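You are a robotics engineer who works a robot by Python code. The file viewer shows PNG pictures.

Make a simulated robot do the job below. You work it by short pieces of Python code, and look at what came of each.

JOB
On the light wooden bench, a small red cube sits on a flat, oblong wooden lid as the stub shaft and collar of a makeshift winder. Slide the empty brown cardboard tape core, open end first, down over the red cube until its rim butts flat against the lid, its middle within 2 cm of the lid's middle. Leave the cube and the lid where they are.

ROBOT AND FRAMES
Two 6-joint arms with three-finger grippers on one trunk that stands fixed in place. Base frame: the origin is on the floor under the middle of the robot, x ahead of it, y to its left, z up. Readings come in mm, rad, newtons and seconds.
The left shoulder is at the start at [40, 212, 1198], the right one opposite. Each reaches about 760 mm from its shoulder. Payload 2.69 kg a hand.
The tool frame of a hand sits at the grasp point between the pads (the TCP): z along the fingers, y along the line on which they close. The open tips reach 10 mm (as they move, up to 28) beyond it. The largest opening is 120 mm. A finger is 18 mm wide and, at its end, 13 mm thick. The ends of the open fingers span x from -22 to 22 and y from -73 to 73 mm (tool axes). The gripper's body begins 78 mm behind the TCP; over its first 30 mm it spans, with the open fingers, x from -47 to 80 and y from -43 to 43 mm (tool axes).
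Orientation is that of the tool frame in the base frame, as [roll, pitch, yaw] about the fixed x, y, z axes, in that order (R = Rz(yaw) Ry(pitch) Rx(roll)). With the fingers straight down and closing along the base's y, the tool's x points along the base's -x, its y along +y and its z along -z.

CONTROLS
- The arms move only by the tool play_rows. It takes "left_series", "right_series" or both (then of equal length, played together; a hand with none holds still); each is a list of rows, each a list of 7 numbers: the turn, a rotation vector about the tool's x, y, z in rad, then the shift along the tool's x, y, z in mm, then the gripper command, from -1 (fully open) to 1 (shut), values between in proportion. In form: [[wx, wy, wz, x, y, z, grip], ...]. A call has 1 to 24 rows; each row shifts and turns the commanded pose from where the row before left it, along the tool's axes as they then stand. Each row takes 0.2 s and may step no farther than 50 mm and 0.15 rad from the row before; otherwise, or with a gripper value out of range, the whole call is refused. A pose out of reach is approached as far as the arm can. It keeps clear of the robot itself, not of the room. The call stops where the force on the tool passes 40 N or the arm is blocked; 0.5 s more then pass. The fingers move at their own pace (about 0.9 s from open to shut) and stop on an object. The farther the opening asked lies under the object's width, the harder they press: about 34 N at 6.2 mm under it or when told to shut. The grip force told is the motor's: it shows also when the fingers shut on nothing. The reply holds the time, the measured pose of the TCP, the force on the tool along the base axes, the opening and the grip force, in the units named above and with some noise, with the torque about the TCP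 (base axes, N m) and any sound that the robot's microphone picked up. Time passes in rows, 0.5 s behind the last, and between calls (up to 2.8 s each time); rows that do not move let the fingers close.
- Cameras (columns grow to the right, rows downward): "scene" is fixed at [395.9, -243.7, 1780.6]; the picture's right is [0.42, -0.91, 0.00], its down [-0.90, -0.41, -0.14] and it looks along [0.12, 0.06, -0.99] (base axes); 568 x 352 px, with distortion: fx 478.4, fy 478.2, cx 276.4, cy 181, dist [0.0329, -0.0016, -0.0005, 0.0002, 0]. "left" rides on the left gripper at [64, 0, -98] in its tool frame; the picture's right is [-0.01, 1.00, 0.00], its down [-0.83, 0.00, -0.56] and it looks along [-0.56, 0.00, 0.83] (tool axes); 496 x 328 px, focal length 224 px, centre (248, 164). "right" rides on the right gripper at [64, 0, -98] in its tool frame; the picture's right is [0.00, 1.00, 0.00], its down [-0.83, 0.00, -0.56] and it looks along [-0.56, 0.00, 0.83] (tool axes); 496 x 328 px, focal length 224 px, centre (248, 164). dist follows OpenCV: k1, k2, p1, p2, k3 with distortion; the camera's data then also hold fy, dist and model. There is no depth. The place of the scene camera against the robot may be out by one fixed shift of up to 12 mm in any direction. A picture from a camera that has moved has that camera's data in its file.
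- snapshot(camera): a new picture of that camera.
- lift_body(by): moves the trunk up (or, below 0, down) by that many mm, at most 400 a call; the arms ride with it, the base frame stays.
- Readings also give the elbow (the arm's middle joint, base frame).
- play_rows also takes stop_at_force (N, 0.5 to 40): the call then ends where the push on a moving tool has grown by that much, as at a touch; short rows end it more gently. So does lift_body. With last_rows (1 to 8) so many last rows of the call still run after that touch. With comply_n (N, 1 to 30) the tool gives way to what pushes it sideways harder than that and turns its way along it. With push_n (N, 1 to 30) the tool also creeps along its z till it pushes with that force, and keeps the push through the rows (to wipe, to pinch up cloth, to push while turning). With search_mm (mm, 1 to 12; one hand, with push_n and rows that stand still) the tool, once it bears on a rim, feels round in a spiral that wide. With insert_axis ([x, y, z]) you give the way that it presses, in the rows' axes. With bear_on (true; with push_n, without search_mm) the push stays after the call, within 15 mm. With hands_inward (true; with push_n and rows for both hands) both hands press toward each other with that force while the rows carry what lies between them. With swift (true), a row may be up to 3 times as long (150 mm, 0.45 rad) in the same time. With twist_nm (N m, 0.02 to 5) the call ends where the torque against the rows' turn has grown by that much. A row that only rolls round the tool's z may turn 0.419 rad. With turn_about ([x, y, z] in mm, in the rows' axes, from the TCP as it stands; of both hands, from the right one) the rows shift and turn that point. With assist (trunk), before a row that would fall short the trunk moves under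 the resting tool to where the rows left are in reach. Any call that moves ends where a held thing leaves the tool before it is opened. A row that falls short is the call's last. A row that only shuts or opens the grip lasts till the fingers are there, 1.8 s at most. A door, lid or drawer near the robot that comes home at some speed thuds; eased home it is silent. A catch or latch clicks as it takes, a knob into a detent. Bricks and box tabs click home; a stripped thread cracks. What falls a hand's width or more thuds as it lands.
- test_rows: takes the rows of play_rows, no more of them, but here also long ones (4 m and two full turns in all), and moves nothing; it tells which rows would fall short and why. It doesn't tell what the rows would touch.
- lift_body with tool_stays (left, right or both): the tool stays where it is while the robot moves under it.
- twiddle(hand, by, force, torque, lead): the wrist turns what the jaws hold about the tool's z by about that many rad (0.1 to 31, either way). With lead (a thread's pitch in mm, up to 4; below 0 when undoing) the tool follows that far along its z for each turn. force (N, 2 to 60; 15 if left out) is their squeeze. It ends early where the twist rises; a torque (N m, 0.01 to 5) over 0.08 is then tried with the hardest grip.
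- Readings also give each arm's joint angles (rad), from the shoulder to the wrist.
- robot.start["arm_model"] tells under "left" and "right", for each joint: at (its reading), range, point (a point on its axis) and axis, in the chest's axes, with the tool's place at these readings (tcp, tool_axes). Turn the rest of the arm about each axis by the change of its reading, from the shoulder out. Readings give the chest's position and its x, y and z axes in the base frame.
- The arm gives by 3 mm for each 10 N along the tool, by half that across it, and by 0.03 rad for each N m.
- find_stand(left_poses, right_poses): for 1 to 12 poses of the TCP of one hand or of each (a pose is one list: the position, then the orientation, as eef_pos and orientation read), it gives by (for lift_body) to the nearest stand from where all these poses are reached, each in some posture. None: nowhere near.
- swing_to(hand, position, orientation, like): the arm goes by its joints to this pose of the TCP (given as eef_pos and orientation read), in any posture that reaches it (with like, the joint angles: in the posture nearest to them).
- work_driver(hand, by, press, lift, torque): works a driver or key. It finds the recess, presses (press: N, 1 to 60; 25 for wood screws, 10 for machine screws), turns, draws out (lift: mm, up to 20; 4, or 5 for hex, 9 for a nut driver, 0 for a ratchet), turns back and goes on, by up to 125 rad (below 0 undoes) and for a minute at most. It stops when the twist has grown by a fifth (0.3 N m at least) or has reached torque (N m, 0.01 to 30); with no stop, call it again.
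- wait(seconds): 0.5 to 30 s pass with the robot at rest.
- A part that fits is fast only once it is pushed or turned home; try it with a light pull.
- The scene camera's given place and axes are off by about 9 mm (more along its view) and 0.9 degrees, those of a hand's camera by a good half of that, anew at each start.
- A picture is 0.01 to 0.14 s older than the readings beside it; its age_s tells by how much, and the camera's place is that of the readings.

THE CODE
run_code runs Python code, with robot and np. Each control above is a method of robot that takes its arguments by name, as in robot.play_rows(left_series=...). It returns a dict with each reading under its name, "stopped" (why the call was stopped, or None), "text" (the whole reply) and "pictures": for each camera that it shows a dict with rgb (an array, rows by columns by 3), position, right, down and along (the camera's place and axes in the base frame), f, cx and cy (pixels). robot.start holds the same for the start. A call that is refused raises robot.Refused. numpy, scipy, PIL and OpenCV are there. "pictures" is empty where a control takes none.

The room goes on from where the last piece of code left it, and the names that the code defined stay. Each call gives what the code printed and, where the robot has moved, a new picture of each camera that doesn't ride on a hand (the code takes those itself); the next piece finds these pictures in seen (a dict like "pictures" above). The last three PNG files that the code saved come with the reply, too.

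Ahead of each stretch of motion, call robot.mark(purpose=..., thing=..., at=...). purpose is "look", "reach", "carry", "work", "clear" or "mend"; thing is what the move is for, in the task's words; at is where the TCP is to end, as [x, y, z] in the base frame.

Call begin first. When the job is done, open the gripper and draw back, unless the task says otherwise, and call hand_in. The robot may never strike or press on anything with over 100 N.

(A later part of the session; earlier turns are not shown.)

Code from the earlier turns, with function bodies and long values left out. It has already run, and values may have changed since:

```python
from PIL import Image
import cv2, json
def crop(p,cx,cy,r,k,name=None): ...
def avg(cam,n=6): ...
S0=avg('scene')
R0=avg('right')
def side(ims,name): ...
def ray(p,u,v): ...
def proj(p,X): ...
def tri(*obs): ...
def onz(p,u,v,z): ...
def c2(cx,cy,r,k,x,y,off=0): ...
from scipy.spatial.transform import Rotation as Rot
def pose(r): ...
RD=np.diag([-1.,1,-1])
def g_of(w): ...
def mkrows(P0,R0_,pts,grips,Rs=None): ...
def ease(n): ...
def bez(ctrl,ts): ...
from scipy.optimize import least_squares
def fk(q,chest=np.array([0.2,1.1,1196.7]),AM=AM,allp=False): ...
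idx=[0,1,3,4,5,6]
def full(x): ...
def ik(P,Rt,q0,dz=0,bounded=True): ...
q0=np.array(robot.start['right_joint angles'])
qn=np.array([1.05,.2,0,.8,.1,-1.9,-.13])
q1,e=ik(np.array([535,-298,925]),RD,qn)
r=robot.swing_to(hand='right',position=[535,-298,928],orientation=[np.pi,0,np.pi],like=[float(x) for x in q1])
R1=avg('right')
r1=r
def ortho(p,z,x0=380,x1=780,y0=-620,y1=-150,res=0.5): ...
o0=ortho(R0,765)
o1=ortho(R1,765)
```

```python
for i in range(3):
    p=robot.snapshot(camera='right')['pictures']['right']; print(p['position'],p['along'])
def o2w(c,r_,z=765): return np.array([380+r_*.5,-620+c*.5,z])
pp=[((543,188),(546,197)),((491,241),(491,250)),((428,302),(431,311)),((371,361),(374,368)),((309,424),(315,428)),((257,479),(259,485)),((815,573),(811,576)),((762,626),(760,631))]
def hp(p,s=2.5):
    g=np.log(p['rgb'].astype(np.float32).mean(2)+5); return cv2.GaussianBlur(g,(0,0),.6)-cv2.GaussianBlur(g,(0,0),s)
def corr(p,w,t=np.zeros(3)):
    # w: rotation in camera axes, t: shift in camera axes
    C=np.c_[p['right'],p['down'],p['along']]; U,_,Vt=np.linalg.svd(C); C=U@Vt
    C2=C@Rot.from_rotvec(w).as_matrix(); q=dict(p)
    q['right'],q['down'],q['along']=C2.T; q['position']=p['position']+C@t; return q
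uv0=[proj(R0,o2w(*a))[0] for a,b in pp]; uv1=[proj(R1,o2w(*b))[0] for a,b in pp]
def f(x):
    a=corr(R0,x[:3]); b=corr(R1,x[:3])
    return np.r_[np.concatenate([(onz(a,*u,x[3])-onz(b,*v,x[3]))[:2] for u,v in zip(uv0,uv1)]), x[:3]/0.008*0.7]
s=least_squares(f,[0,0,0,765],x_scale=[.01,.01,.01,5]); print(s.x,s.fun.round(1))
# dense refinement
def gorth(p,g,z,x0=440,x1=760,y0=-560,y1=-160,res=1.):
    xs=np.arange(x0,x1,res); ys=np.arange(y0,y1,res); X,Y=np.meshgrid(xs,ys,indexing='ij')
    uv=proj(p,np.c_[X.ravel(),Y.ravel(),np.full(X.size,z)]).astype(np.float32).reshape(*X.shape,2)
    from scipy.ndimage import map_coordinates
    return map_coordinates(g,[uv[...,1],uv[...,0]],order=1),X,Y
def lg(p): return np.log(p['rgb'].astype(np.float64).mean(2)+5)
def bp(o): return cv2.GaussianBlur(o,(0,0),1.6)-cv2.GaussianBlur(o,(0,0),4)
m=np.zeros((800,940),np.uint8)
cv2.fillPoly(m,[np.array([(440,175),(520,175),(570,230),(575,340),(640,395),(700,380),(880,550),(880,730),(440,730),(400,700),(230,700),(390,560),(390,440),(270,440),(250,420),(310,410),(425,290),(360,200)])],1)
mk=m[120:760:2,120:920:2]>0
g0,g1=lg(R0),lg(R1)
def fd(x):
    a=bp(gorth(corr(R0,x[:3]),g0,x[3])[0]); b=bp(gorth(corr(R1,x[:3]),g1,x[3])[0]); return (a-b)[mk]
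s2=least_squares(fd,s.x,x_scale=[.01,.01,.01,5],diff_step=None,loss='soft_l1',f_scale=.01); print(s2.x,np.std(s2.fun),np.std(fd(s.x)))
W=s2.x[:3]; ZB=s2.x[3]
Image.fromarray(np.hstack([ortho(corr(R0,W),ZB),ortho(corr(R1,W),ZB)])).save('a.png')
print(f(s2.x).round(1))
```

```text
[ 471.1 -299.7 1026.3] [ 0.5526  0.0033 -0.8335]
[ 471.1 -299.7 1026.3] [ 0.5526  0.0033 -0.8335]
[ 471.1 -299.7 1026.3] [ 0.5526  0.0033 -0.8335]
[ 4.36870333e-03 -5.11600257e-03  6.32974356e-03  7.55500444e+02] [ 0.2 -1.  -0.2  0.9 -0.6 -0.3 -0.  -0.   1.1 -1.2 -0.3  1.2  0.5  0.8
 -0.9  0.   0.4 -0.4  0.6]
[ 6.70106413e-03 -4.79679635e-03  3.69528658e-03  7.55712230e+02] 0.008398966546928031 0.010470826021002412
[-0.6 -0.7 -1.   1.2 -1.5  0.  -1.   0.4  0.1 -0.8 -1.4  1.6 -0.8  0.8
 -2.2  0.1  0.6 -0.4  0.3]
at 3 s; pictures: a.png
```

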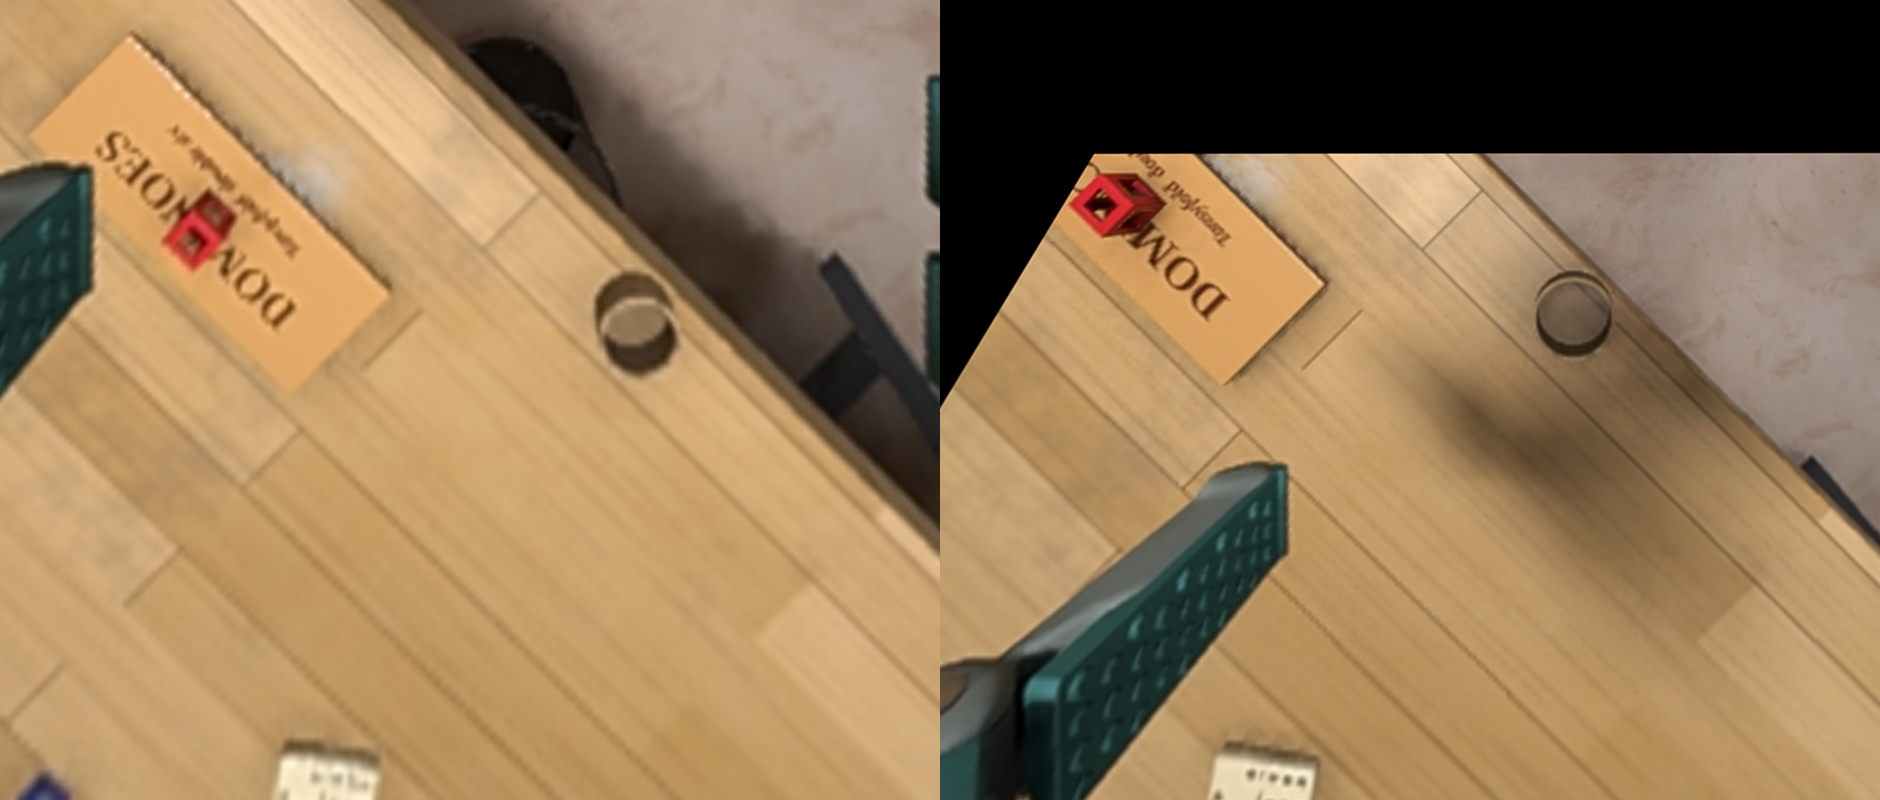

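```python
def tool_of(r): 
    P,Rm=pose(r); return P,Rm
P1,Rm1=pose(r1)
for (p,r) in ((R0,robot.start),(R1,r1)):
    P,Rm=pose(r); print('mount',Rm.T@(p['position']-P),Rm.T@p['right'],Rm.T@p['down'],Rm.T@p['along'])
fo=[c2(125,185,55,7,495,88),c2(125,185,55,7,551,272)]+[c2(395,185,70,6,x,y,770) for x,y in [(1038,27),(983,208),(955,285),(914,425)]]
def fm(zt=10,w=60.1,a=9,b=22,c=4): return np.array([(a,-w,zt),(-a,-w,zt),(b,w,zt),(c,w,zt),(-c,w,zt),(-b,w,zt)])
def ff(x): return (proj(corr(R1,W,x[:3]),P1+fm(a=9-x[3],b=22-x[3],c=4+x[3])@Rm1.T)-np.array(fo)).ravel()
s3=least_squares(ff,[0,0,0,0]); print(s3.x,s3.fun.round(1)); T=s3.x[:3]
c=corr(R1,W,T); print('cam in tool',Rm1.T@(c['position']-P1),'shift in base',c['position']-R1['position'])
```

```text
mount [ 63.49975179  -0.37961257 -97.90024217] [0.00439265 0.99999704 0.00119265] [-0.83069772  0.00442219 -0.55659748] [-0.55659889  0.00153755  0.83070106]
mount [ 64.89974518  -1.61900402 -98.83269652] [ 6.20664215e-03  1.00000371e+00 -8.86452957e-04] [-0.83295045  0.00472459 -0.55344145] [-0.55343508  0.00429909  0.83294119]
[-0.00395047 -0.55958771  0.29039449  0.33479492] [ 0.1 -0.3 -0.1 -0.2 -0.   0.3 -0.2 -0.2  0.4  0.1 -0.2  0.4]
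cam in tool [ 65.20509269  -1.62435525 -98.2811376 ] shift in base [-0.30589516 -0.00641095 -0.55124407]
at 3 s; pictures: none, as the robot has not moved
```

```python
C0=corr(R0,W,T); C1=corr(R1,W,T); ZB2=ZB-0.55
from PIL import ImageDraw
def circ(c,r,z,n=90):
    a=np.linspace(0,2*np.pi,n); return np.c_[c[0]+r*np.cos(a),c[1]+r*np.sin(a),np.full(n,z)]
def over(p,cx,cy,r,k,curves):
    im=crop(p,cx,cy,r,k); d=ImageDraw.Draw(im)
    for X,col in curves:
        uv=(proj(p,X)-[cx-r,cy-r]+.5)*k; d.line([tuple(a) for a in uv],fill=col,width=1)
    return im
# R1 edge points (14x crop about 246,84)
e1={'bo':[(350,86),(220,130),(480,128),(150,205),(550,205)],'to':[(350,127),(220,172),(470,165),(350,640)],'ti':[(350,612),(128,400),(574,400),(200,555),(510,548),(350,158)],'bi':[(350,548),(200,480),(500,480)]}
e0={'bo':[(965,168),(870,203),(1060,195),(815,290)],'ti':[(965,492),(880,455),(1075,450),(1120,375),(985,270)],'bi':[(960,402),(880,390),(1050,375)],'to':[(985,250),(880,290)]}
def fc(x):
    cx,cy,ro,ri,h=x; o=[]
    for p,e,cr in ((C1,e1,(246,84,25,14,0)),(C0,e0,(281,175,20,16,640))):
        for k,l in e.items():
            for a in l:
                X=onz(p,*c2(*cr[:4],*a,cr[4]),ZB2+(h if k[0]=='t' else 0)); o.append(np.hypot(X[0]-cx,X[1]-cy)-(ro if k[1]=='o' else ri))
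    return np.array(o)
s4=least_squares(fc,[535,-300,19,17,20]); print('core',s4.x.round(1),s4.fun.round(1))
cx_,cy_,ro,ri,hc=s4.x
cv=[(circ(s4.x,ro,ZB2),'red'),(circ(s4.x,ri,ZB2),'red'),(circ(s4.x,ro,ZB2+hc),'cyan'),(circ(s4.x,ri,ZB2+hc),'cyan')]
side([over(C1,246,84,25,14,cv),over(C0,281,175,20,16,cv)],'a.png')
# cube
def cubepts(x):
    cx,cy,zt,a,yaw,h=x
    an=yaw+np.pi/2*np.arange(4); t=np.c_[cx+a/2**.5*np.cos(an),cy+a/2**.5*np.sin(an),np.full(4,zt)]
    return np.r_[t,t-[0,0,h]]   # 0:+x 1:+y 2:-x 3:-y
ob1={0:(1085,603),1:(1182,355),2:(822,98),3:(733,348),5:(1390,350),6:(1078,100),4:(1305,570)}
ob0={0:(967,470),1:(1068,358),2:(918,262),3:(818,372),5:(1105,287),6:(968,182)}
def fq(x):
    X=cubepts(x)
    return np.concatenate([proj(C1,X[k])[0]-c2(25,30,25,14,*v,700) for k,v in ob1.items()]+[proj(C0,X[k])[0]-c2(172,156,20,16,*v,640) for k,v in ob0.items()])
s5=least_squares(fq,[483,-510,780,20,0,20]); print('cube',s5.x.round(2),s5.fun.round(1))
```

```text
core [ 534.8 -303.3   19.5   17.3   18.1] [ 0.4  0.   0.3  0.   0.2  0.5 -0.2  0.2 -0.3 -0.5 -0.1  0.5 -0.2  0.2
  0.5 -0.2 -0.2 -0.3 -0.  -0.2 -0.9 -0.   0.7 -0.3 -0.6 -0.4 -0.7  0.2
  1.2  0.4  0.1 -0.1]
cube [ 4.8056e+02 -5.1111e+02  7.8704e+02  2.0310e+01  1.0000e-02  1.9050e+01] [-0.4 -0.1 -0.3 -0.1  0.6 -0.5  0.6  0.7  0.3 -0.6  0.2 -0.2 -0.7  0.2
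 -0.1  0.5 -0.1  0.8 -0.3  0.  -0.3  0.1  0.3 -0.1 -0.3 -0.2]
at 3 s; pictures: a.png
```

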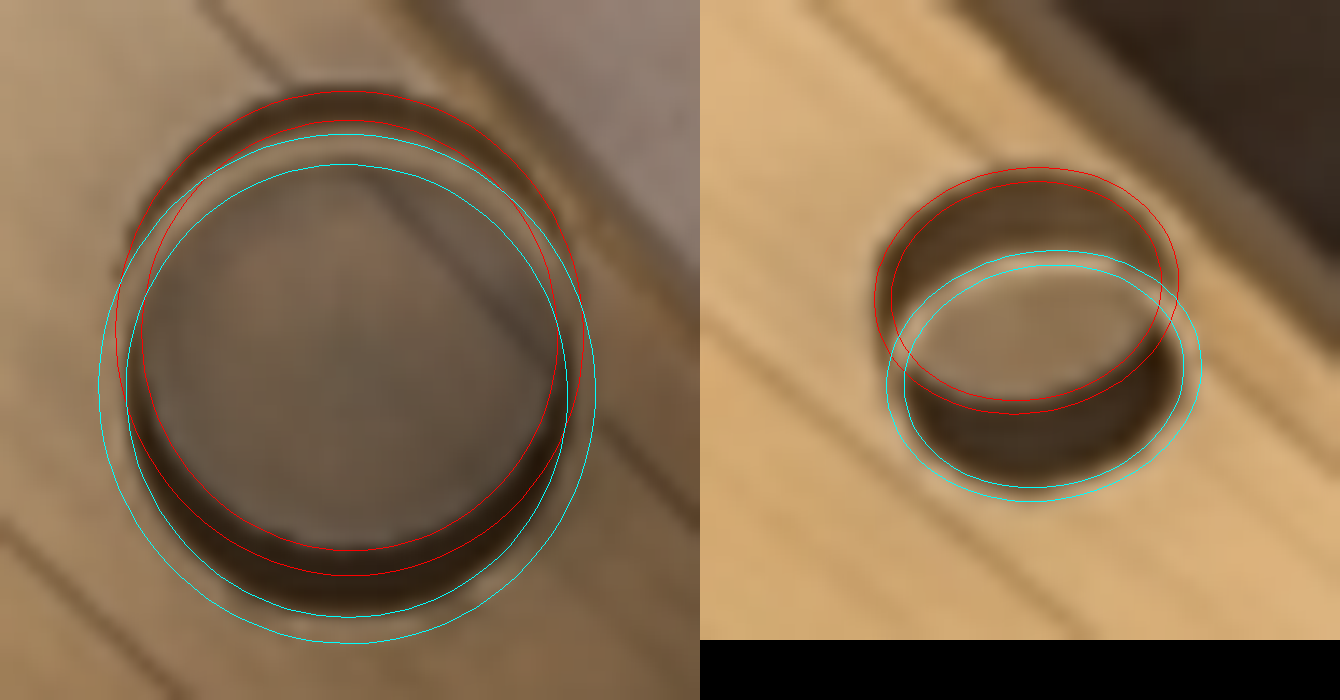

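```python
robot.mark(purpose='reach',thing='brown cardboard tape core',at=[535,-298,815])
r2=robot.lift_body(by=-112); print(r2['text'])
R2=avg('right'); print({a:b for a,b in R2.items() if a!='rgb'})
C2=corr(R2,W,T)
over(C2,248,164,160,4,cv).save('right.png')
```

```text
time: 5.2
left_eef_pos: [551.7, 211.9, 839.1]
left_orientation: [-3.141, 0.001, -3.141]
left_contact_force: [0.0, -0.5, -0.3]
left_torque: [0.02, -0.01, -0.01]
left_opening: 120.1
left_gripper_force: 0.0
left_joint angles: [1.164, 0.0, 0.0, 0.792, 0.0, -1.957, 0.002]
left_elbow: [318.8, 214.6, 996.7]
right_eef_pos: [534.9, -298.8, 817.6]
right_orientation: [3.141, -0.001, 3.141]
right_contact_force: [-0.4, -0.2, 0.8]
right_torque: [0.02, -0.02, -0.03]
right_opening: 120.2
right_gripper_force: 0.0
right_joint angles: [1.073, 0.187, 0.0, 0.881, 0.096, -1.96, -0.129]
right_elbow: [308.1, -265.3, 974.8]
trunk travel left (down, up): [-213.0, 284.0]
chest position: [-0.8, -0.7, 1085.8]
chest axes: [[1.0, 0.0, -0.0001], [0.0, 1.0, 0.0001], [0.0001, -0.0001, 1.0]]
{'position': array([ 471.5, -299.2,  914.7]), 'right': array([-5.9e-03,  1.0e+00,  6.0e-04]), 'down': array([0.8323, 0.0046, 0.5542]), 'along': array([ 0.5542,  0.0037, -0.8324]), 'f': 224.2, 'cx': 248.0, 'cy': 164.0, 'age_s': 0.033}
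at 5 s; pictures: scene, right.png
```

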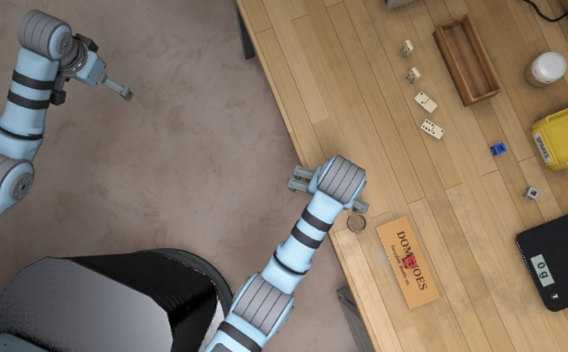

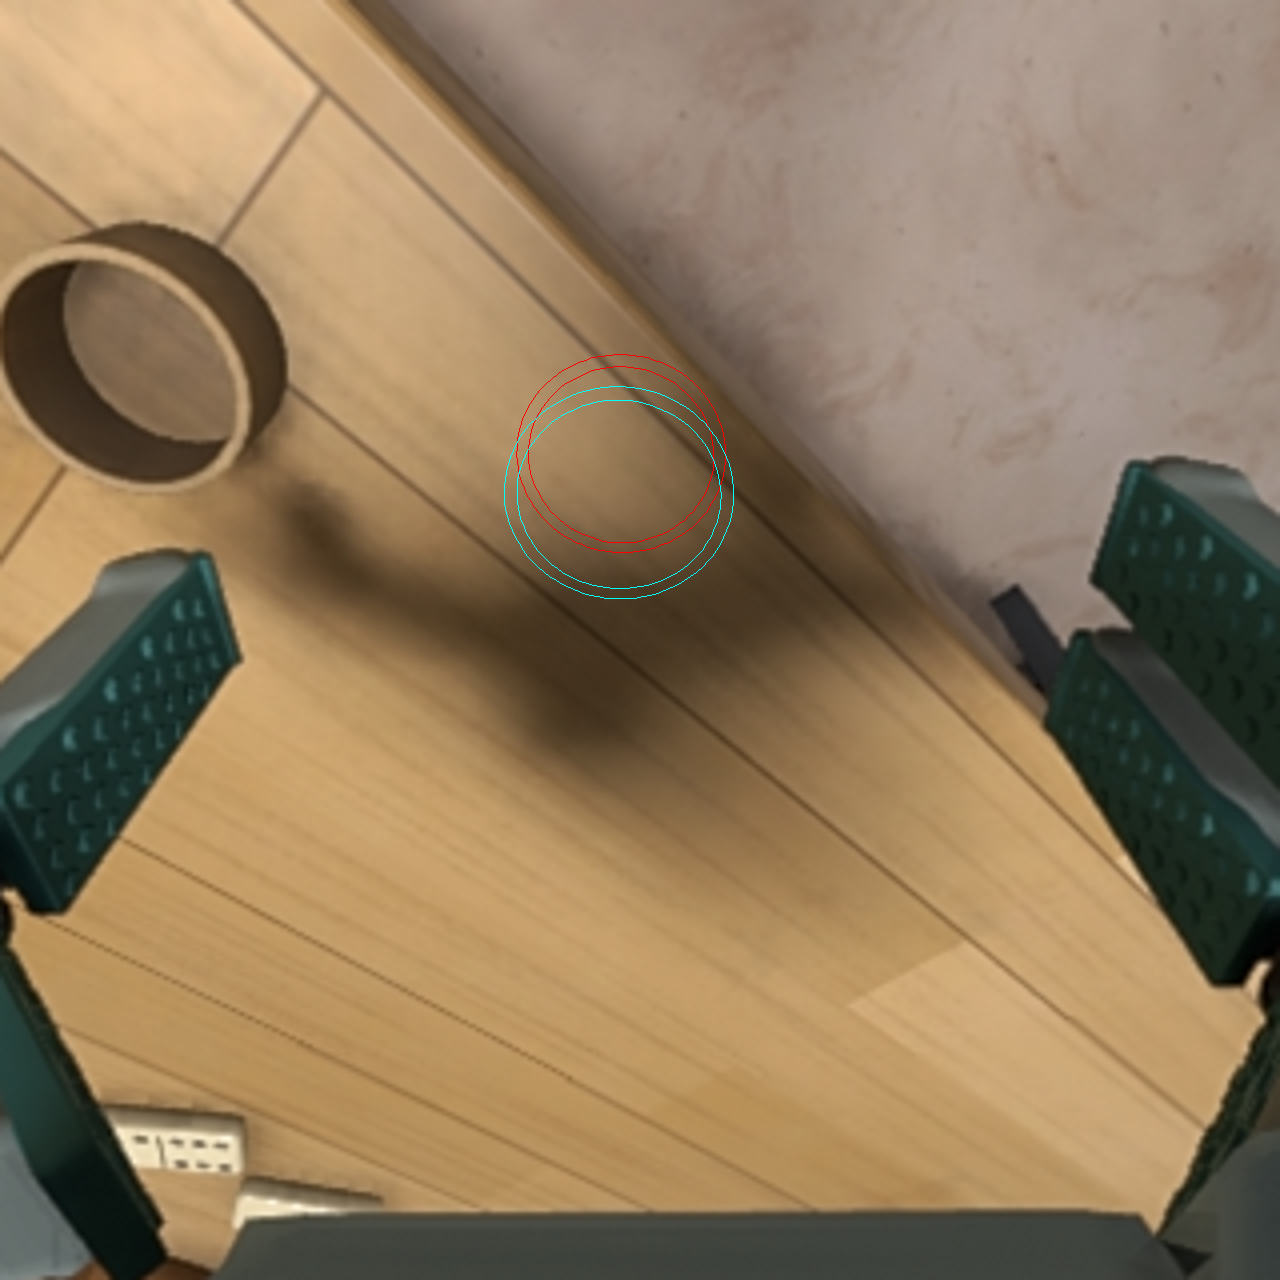

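```python
S2=avg('scene')
Image.fromarray(R2['rgb']).resize((496*3,328*3),Image.BICUBIC).save('right.png')
side([crop(S0,385,245,70,5),crop(S2,385,245,70,5)],'a.png')
crop(R2,124,93,45,10,'b.png')
```

```text
at 5 s; pictures: right.png, a.png, b.png
```

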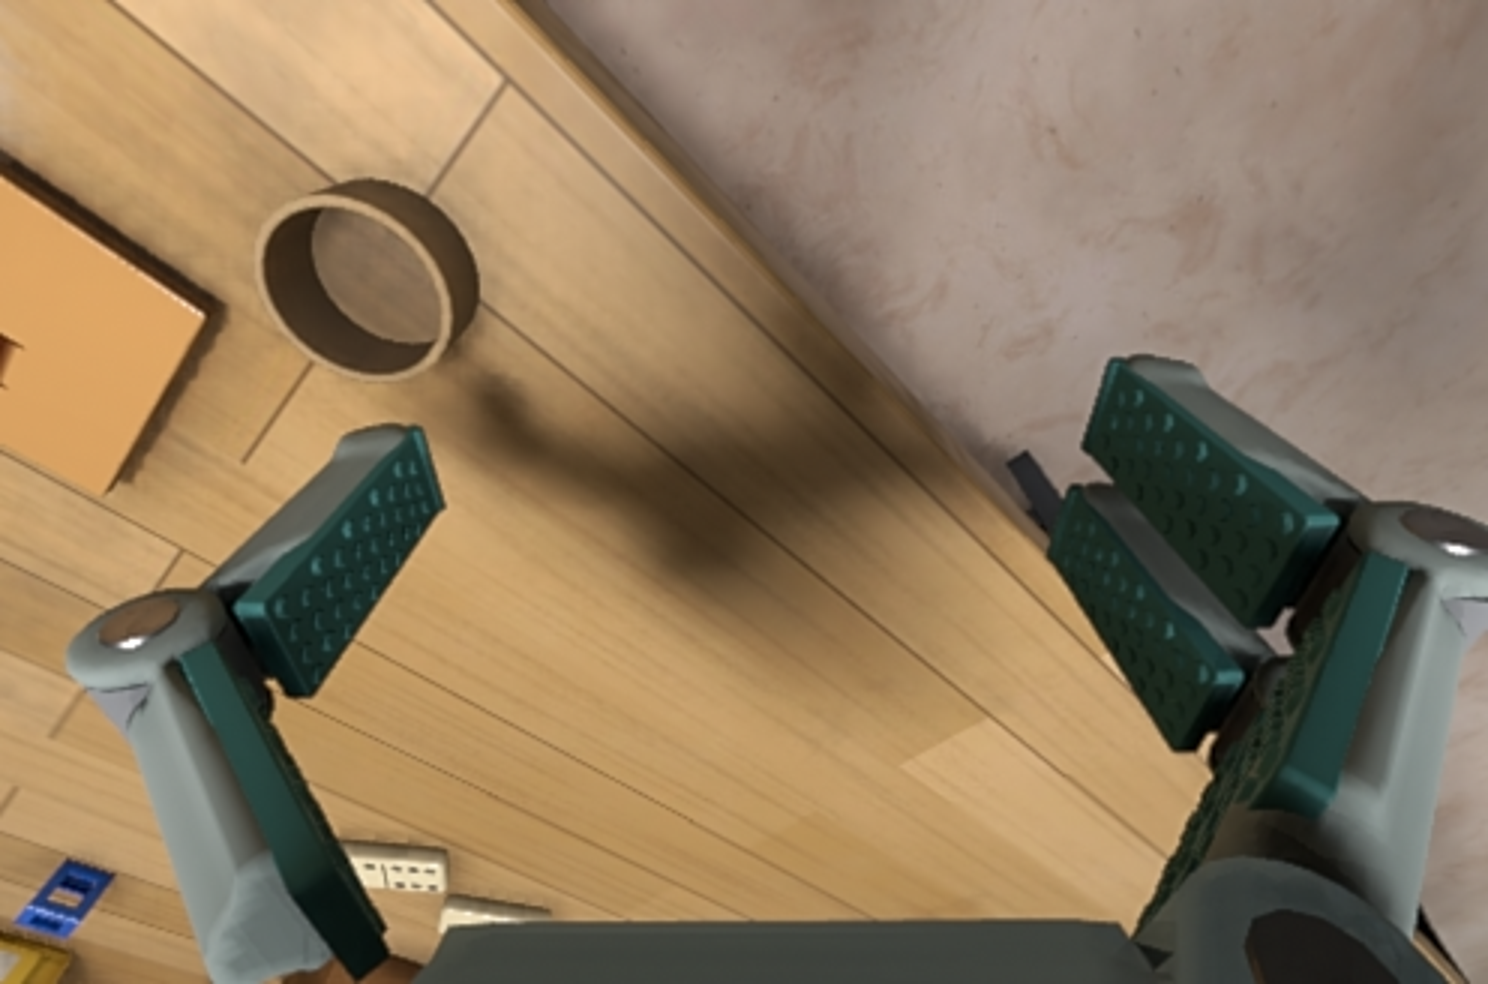

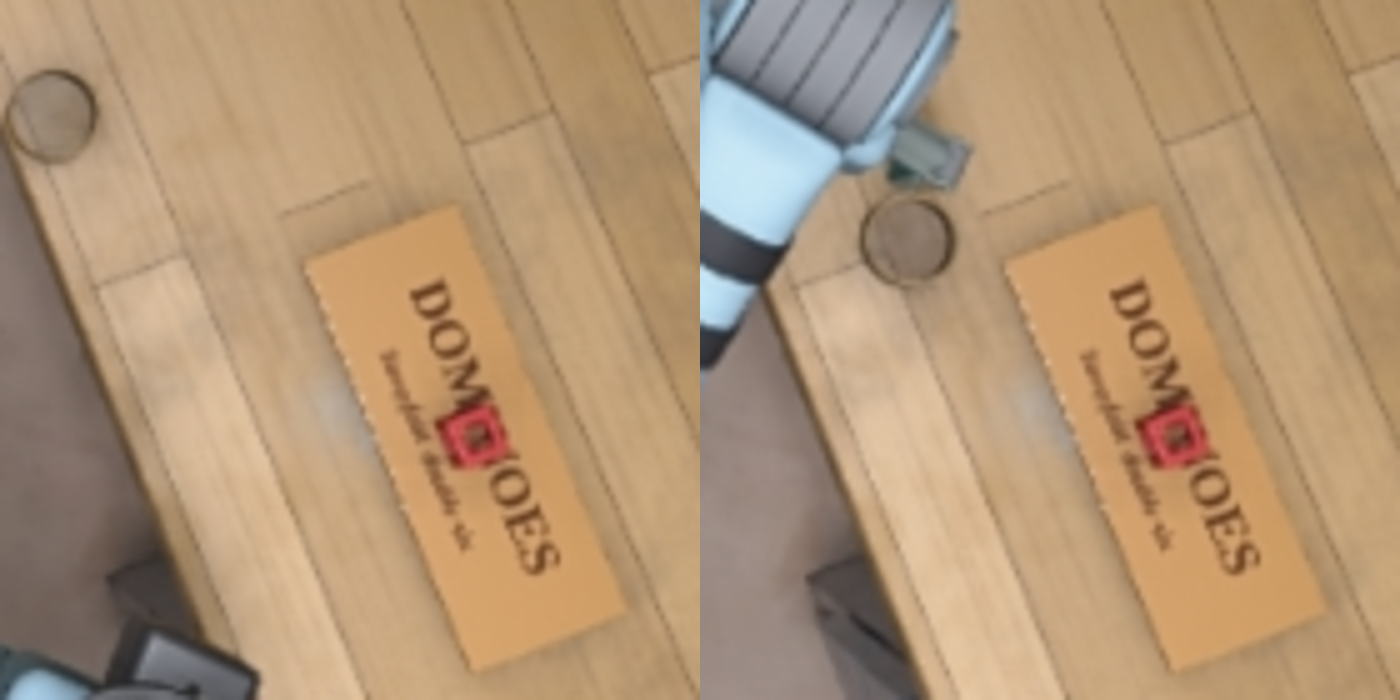

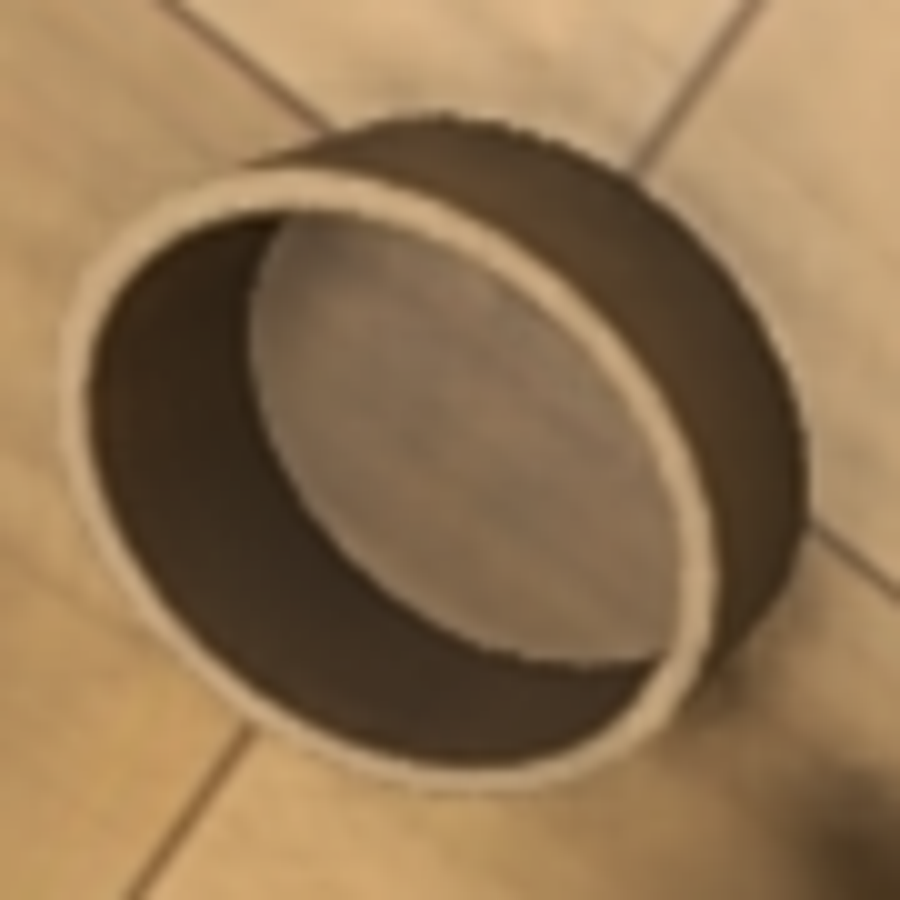

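```python
from scipy.ndimage import map_coordinates
# bench junctions in R2 (3x picture) and R1 (3x picture)
j2=[(507,78),(244,463),(184,550),(989,715),(901,766)]
j1=[(601,67),(410,323),(359,391),(919,535),(859,578)]
u3=lambda a:(a[0]/3-.5,a[1]/3-.5)
for a,b in zip(j1,j2): print(tri((C1,*u3(a)),(C2,*u3(b))), (onz(C1,*u3(a),ZB2)-onz(C2,*u3(b),ZB2)).round(1))
print('lid corners')
for a,b,c in [((408,213),(207,314),(1503,540)),((321,341),(105,495),(1355,672))]:
    print(tri((C1,*u3(a)),(C2,*u3(b))),tri((C0,*c2(172,148,55,7,*c,770)),(C1,*u3(a)),(C2,*u3(b))))
e2={'bo':[(440,116),(560,142),(700,230),(780,360),(808,490),(790,570)],'to':[(310,167),(450,205),(600,320),(690,450),(720,570),(470,793),(60,390),(130,590)],'ti':[(310,210),(180,250),(90,400),(150,570),(300,715),(470,767),(600,725),(682,570),(600,370),(460,250)],'bi':[(248,330),(290,490),(400,605),(580,665)]}
def fc2(x):
    cx,cy,ro,ri,h=x; o=[]
    for k,l in e2.items():
        for a in l:
            X=onz(C2,*c2(124,93,45,10,*a),ZB2+(h if k[0]=='t' else 0)); o.append(np.hypot(X[0]-cx,X[1]-cy)-(ro if k[1]=='o' else ri))
    return np.array(o)
s6=least_squares(fc2,[515,-380,19,17,20]); print('core',s6.x.round(1),s6.fun.round(1))
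```

```text
(array([ 475.4, -352.5,  738.6]), [0.6, 0.6]) [-1.  -2.1  0. ]
(array([ 565. , -438.4,  754.6]), [1.2, 1.2]) [-1.7 -1.6  0. ]
(array([ 595.8, -469.4,  754.2]), [1.1, 1.1]) [-1.5 -1.8  0. ]
(array([ 672.2, -212.2,  754.5]), [1.1, 1.1]) [ 1.2 -1.7  0. ]
(array([ 698.8, -240.6,  756.7]), [0.5, 0.5]) [-0.7 -1.2  0. ]
lid corners
(array([ 521.1, -424.9,  760.9]), [1.0, 1.0]) (array([ 520.9, -424. ,  762.6]), [0.6, 1.2, 1.0])
(array([ 569.6, -472.1,  763.5]), [1.2, 1.2]) (array([ 569.7, -472.2,  763.4]), [0.1, 1.2, 1.3])
core [ 514.  -381.6   19.8   17.6   17.8] [ 0.1  0.2  0.7  0.  -0.  -0.2 -0.1 -0.  -0.3  0.   0.2 -0.1 -0.3 -0.2
 -0.2 -0.5  0.3 -0.1  0.1  0.2 -0.2  0.1 -0.2 -0.   0.2  0.4  0.1 -0.3]
at 5 s; pictures: none, as the robot has not moved
```

```python
def Ryaw(deg): return Rot.from_euler('z',deg,degrees=True).as_matrix()@RD
RG=Ryaw(-30)
for P in ([514,-381,899],[514,-381,920],[514,-381,945],[481,-511,935],[481,-511,950]):
    q,e=ik(np.array(P),RG,qn); print(P,q[idx].round(2),round(e,2))
Pc=np.array([535,-298.5,816.5])
n=7; ts=ease(n)
pts=bez([Pc,[518,-366,819],[513.5,-382,807]],ts)
rows=mkrows(Pc,RD,pts,[g_of(120-64*min(1,1.2*t)) for t in ts],[Ryaw(-30*t) for t in ts])
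t=robot.test_rows(right_series=rows)['text']; print(t)
if 'short' not in t:
    robot.mark(purpose='reach',thing='brown cardboard tape core',at=[513.5,-382,807])
    r3=robot.play_rows(right_series=rows); print(r3['text'])
    R3=avg('right'); C3=corr(R3,W,T); print({a:b for a,b in R3.items() if a!='rgb'})
    cv=[(circ(s6.x,s6.x[2],ZB2),'red'),(circ(s6.x,s6.x[3],ZB2),'red'),(circ(s6.x,s6.x[2],ZB2+18),'cyan'),(circ(s6.x,s6.x[3],ZB2+18),'cyan')]
    Image.fromarray(R3['rgb']).resize((496*3,328*3),Image.BICUBIC).save('right.png')
    over(C3,250,140,70,8,cv).save('a.png')
```

```text
[514, -381, 899] [ 1.01  0.37  0.83  0.2  -1.87  0.27] 0.0
[514, -381, 920] [ 1.04  0.37  0.87  0.2  -1.93  0.27] 0.0
[514, -381, 945] [ 1.08  0.37  0.89  0.19 -1.99  0.27] 0.0
[481, -511, 935] [ 1.36  0.6   0.21  0.12 -1.61 -0.06] 0.09
[481, -511, 950] [ 1.34  0.6   0.32  0.13 -1.7  -0.05] 0.0
every row is in reach
time: 7.0
left_eef_pos: [551.5, 212.3, 839.0]
left_orientation: [-3.141, 0.001, -3.141]
left_contact_force: [-0.4, -0.2, -1.0]
left_torque: [-0.01, 0.01, -0.01]
left_opening: 120.1
left_gripper_force: 0.1
left_joint angles: [1.162, 0.0, 0.0, 0.794, 0.0, -1.957, 0.002]
left_elbow: [318.8, 214.6, 996.7]
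right_eef_pos: [514.3, -380.0, 807.4]
right_orientation: [3.141, -0.007, 2.618]
right_contact_force: [0.2, 0.1, -0.5]
right_torque: [0.02, -0.03, -0.02]
right_opening: 56.1
right_gripper_force: 0.1
right_joint angles: [1.038, 0.368, 0.0, 0.86, 0.197, -1.93, 0.272]
right_elbow: [289.5, -316.4, 971.9]
right joints allow a turn about the tool's z of: [2.618, -3.142]
trunk travel left (down, up): [-213.0, 284.0]
chest position: [-0.5, -0.6, 1085.8]
chest axes: [[1.0, 0.0, -0.0004], [0.0, 1.0, 0.0001], [0.0004, -0.0001, 1.0]]
{'position': array([ 458.1, -349.9,  906. ]), 'right': array([ 4.961e-01,  8.682e-01, -8.000e-04]), 'down': array([ 0.7254, -0.4141,  0.5499]), 'along': array([ 0.4772, -0.2734, -0.8352]), 'f': 224.2, 'cx': 248.0, 'cy': 164.0, 'age_s': 0.052}
at 7 s; pictures: scene, right.png, a.png
```

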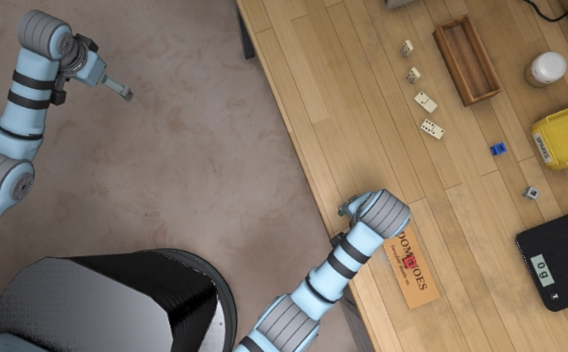

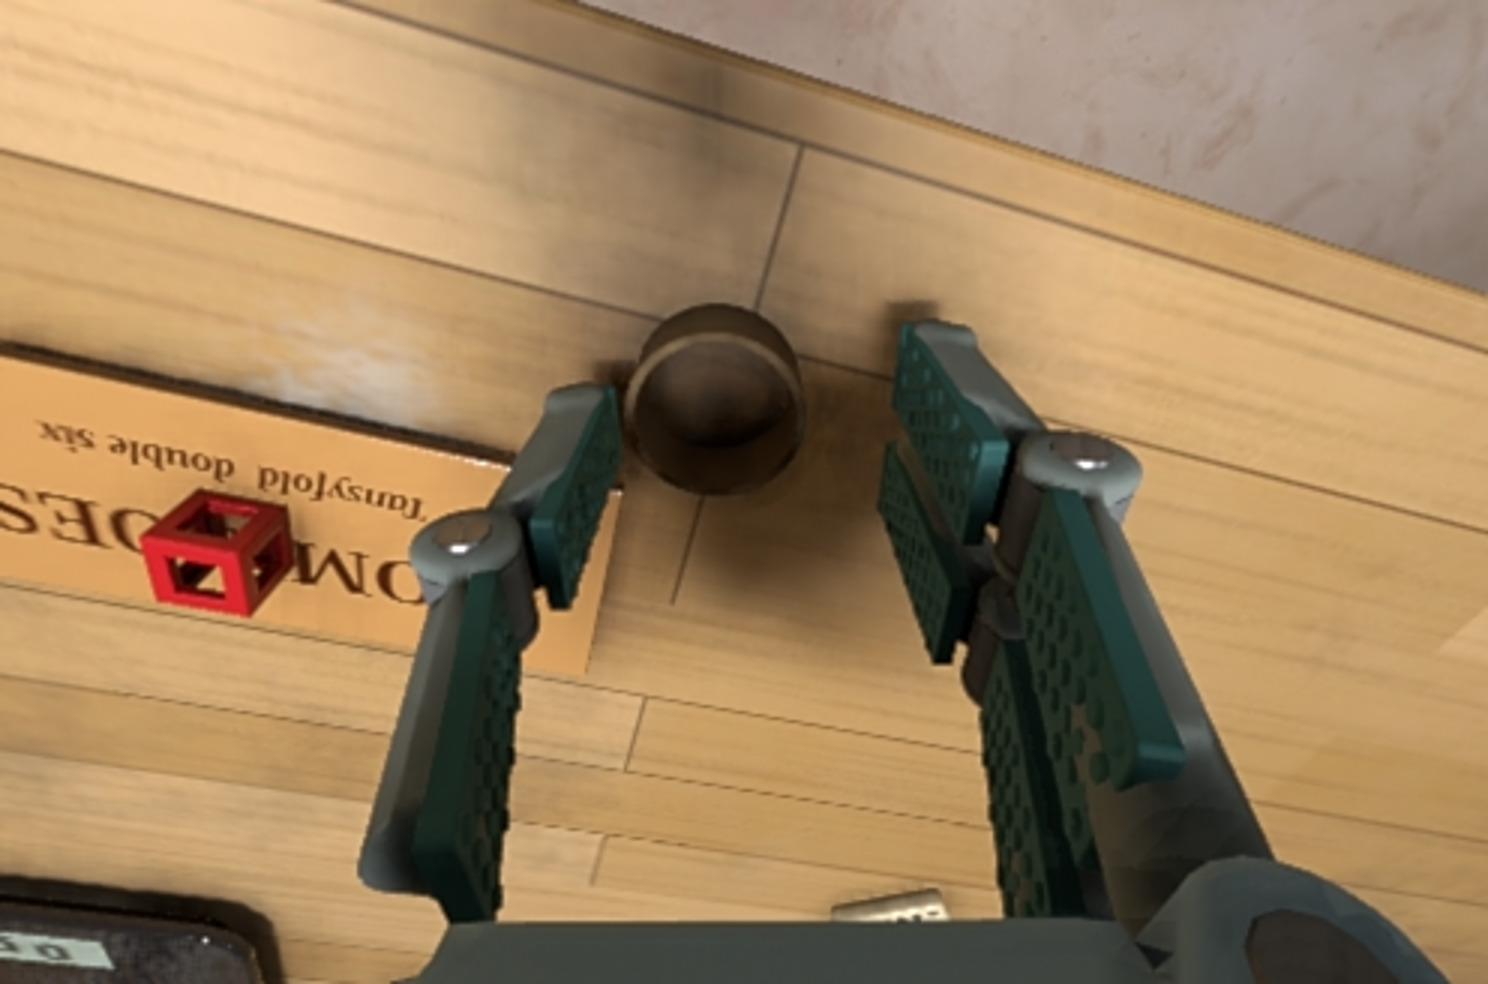

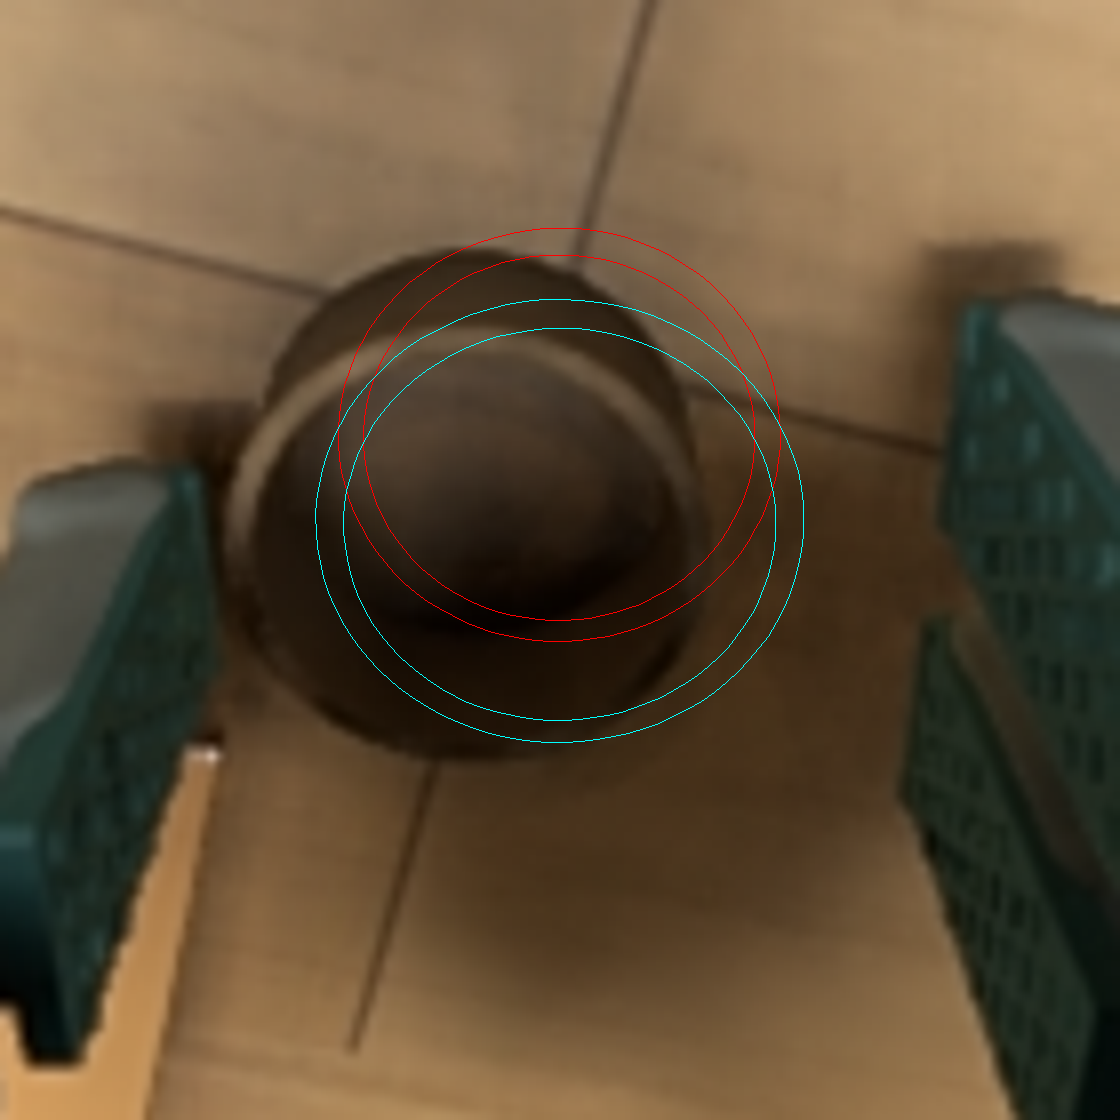

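```python
Image.fromarray(np.hstack([ortho(c,ZB2,440,620,-500,-320,.3) for c in (C1,C2,C3)])).save('a.png')
j3=[(802,145),(674,603),(644,696)]
for a,b,c in zip(j1,j2,j3): print(onz(C1,*u3(a),ZB2).round(1),onz(C2,*u3(b),ZB2).round(1),onz(C3,*u3(c),ZB2).round(1))
im=crop(R3,250,140,70,8); a=np.array(im).astype(float); a=255*(a/255)**.55; Image.fromarray(a.astype(np.uint8)).save('b.png')
crop(R3,72,185,35,14,'c.png')
```

```text
[ 474.5 -349.5  755.2] [ 475.6 -347.4  755.2] [ 476.  -347.7  755.2]
[ 563.9 -438.8  755.2] [ 565.6 -437.3  755.2] [ 565.  -436.9  755.2]
[ 594.5 -469.5  755.2] [ 596.  -467.7  755.2] [ 594.4 -468.2  755.2]
at 7 s; pictures: a.png, b.png, c.png
```

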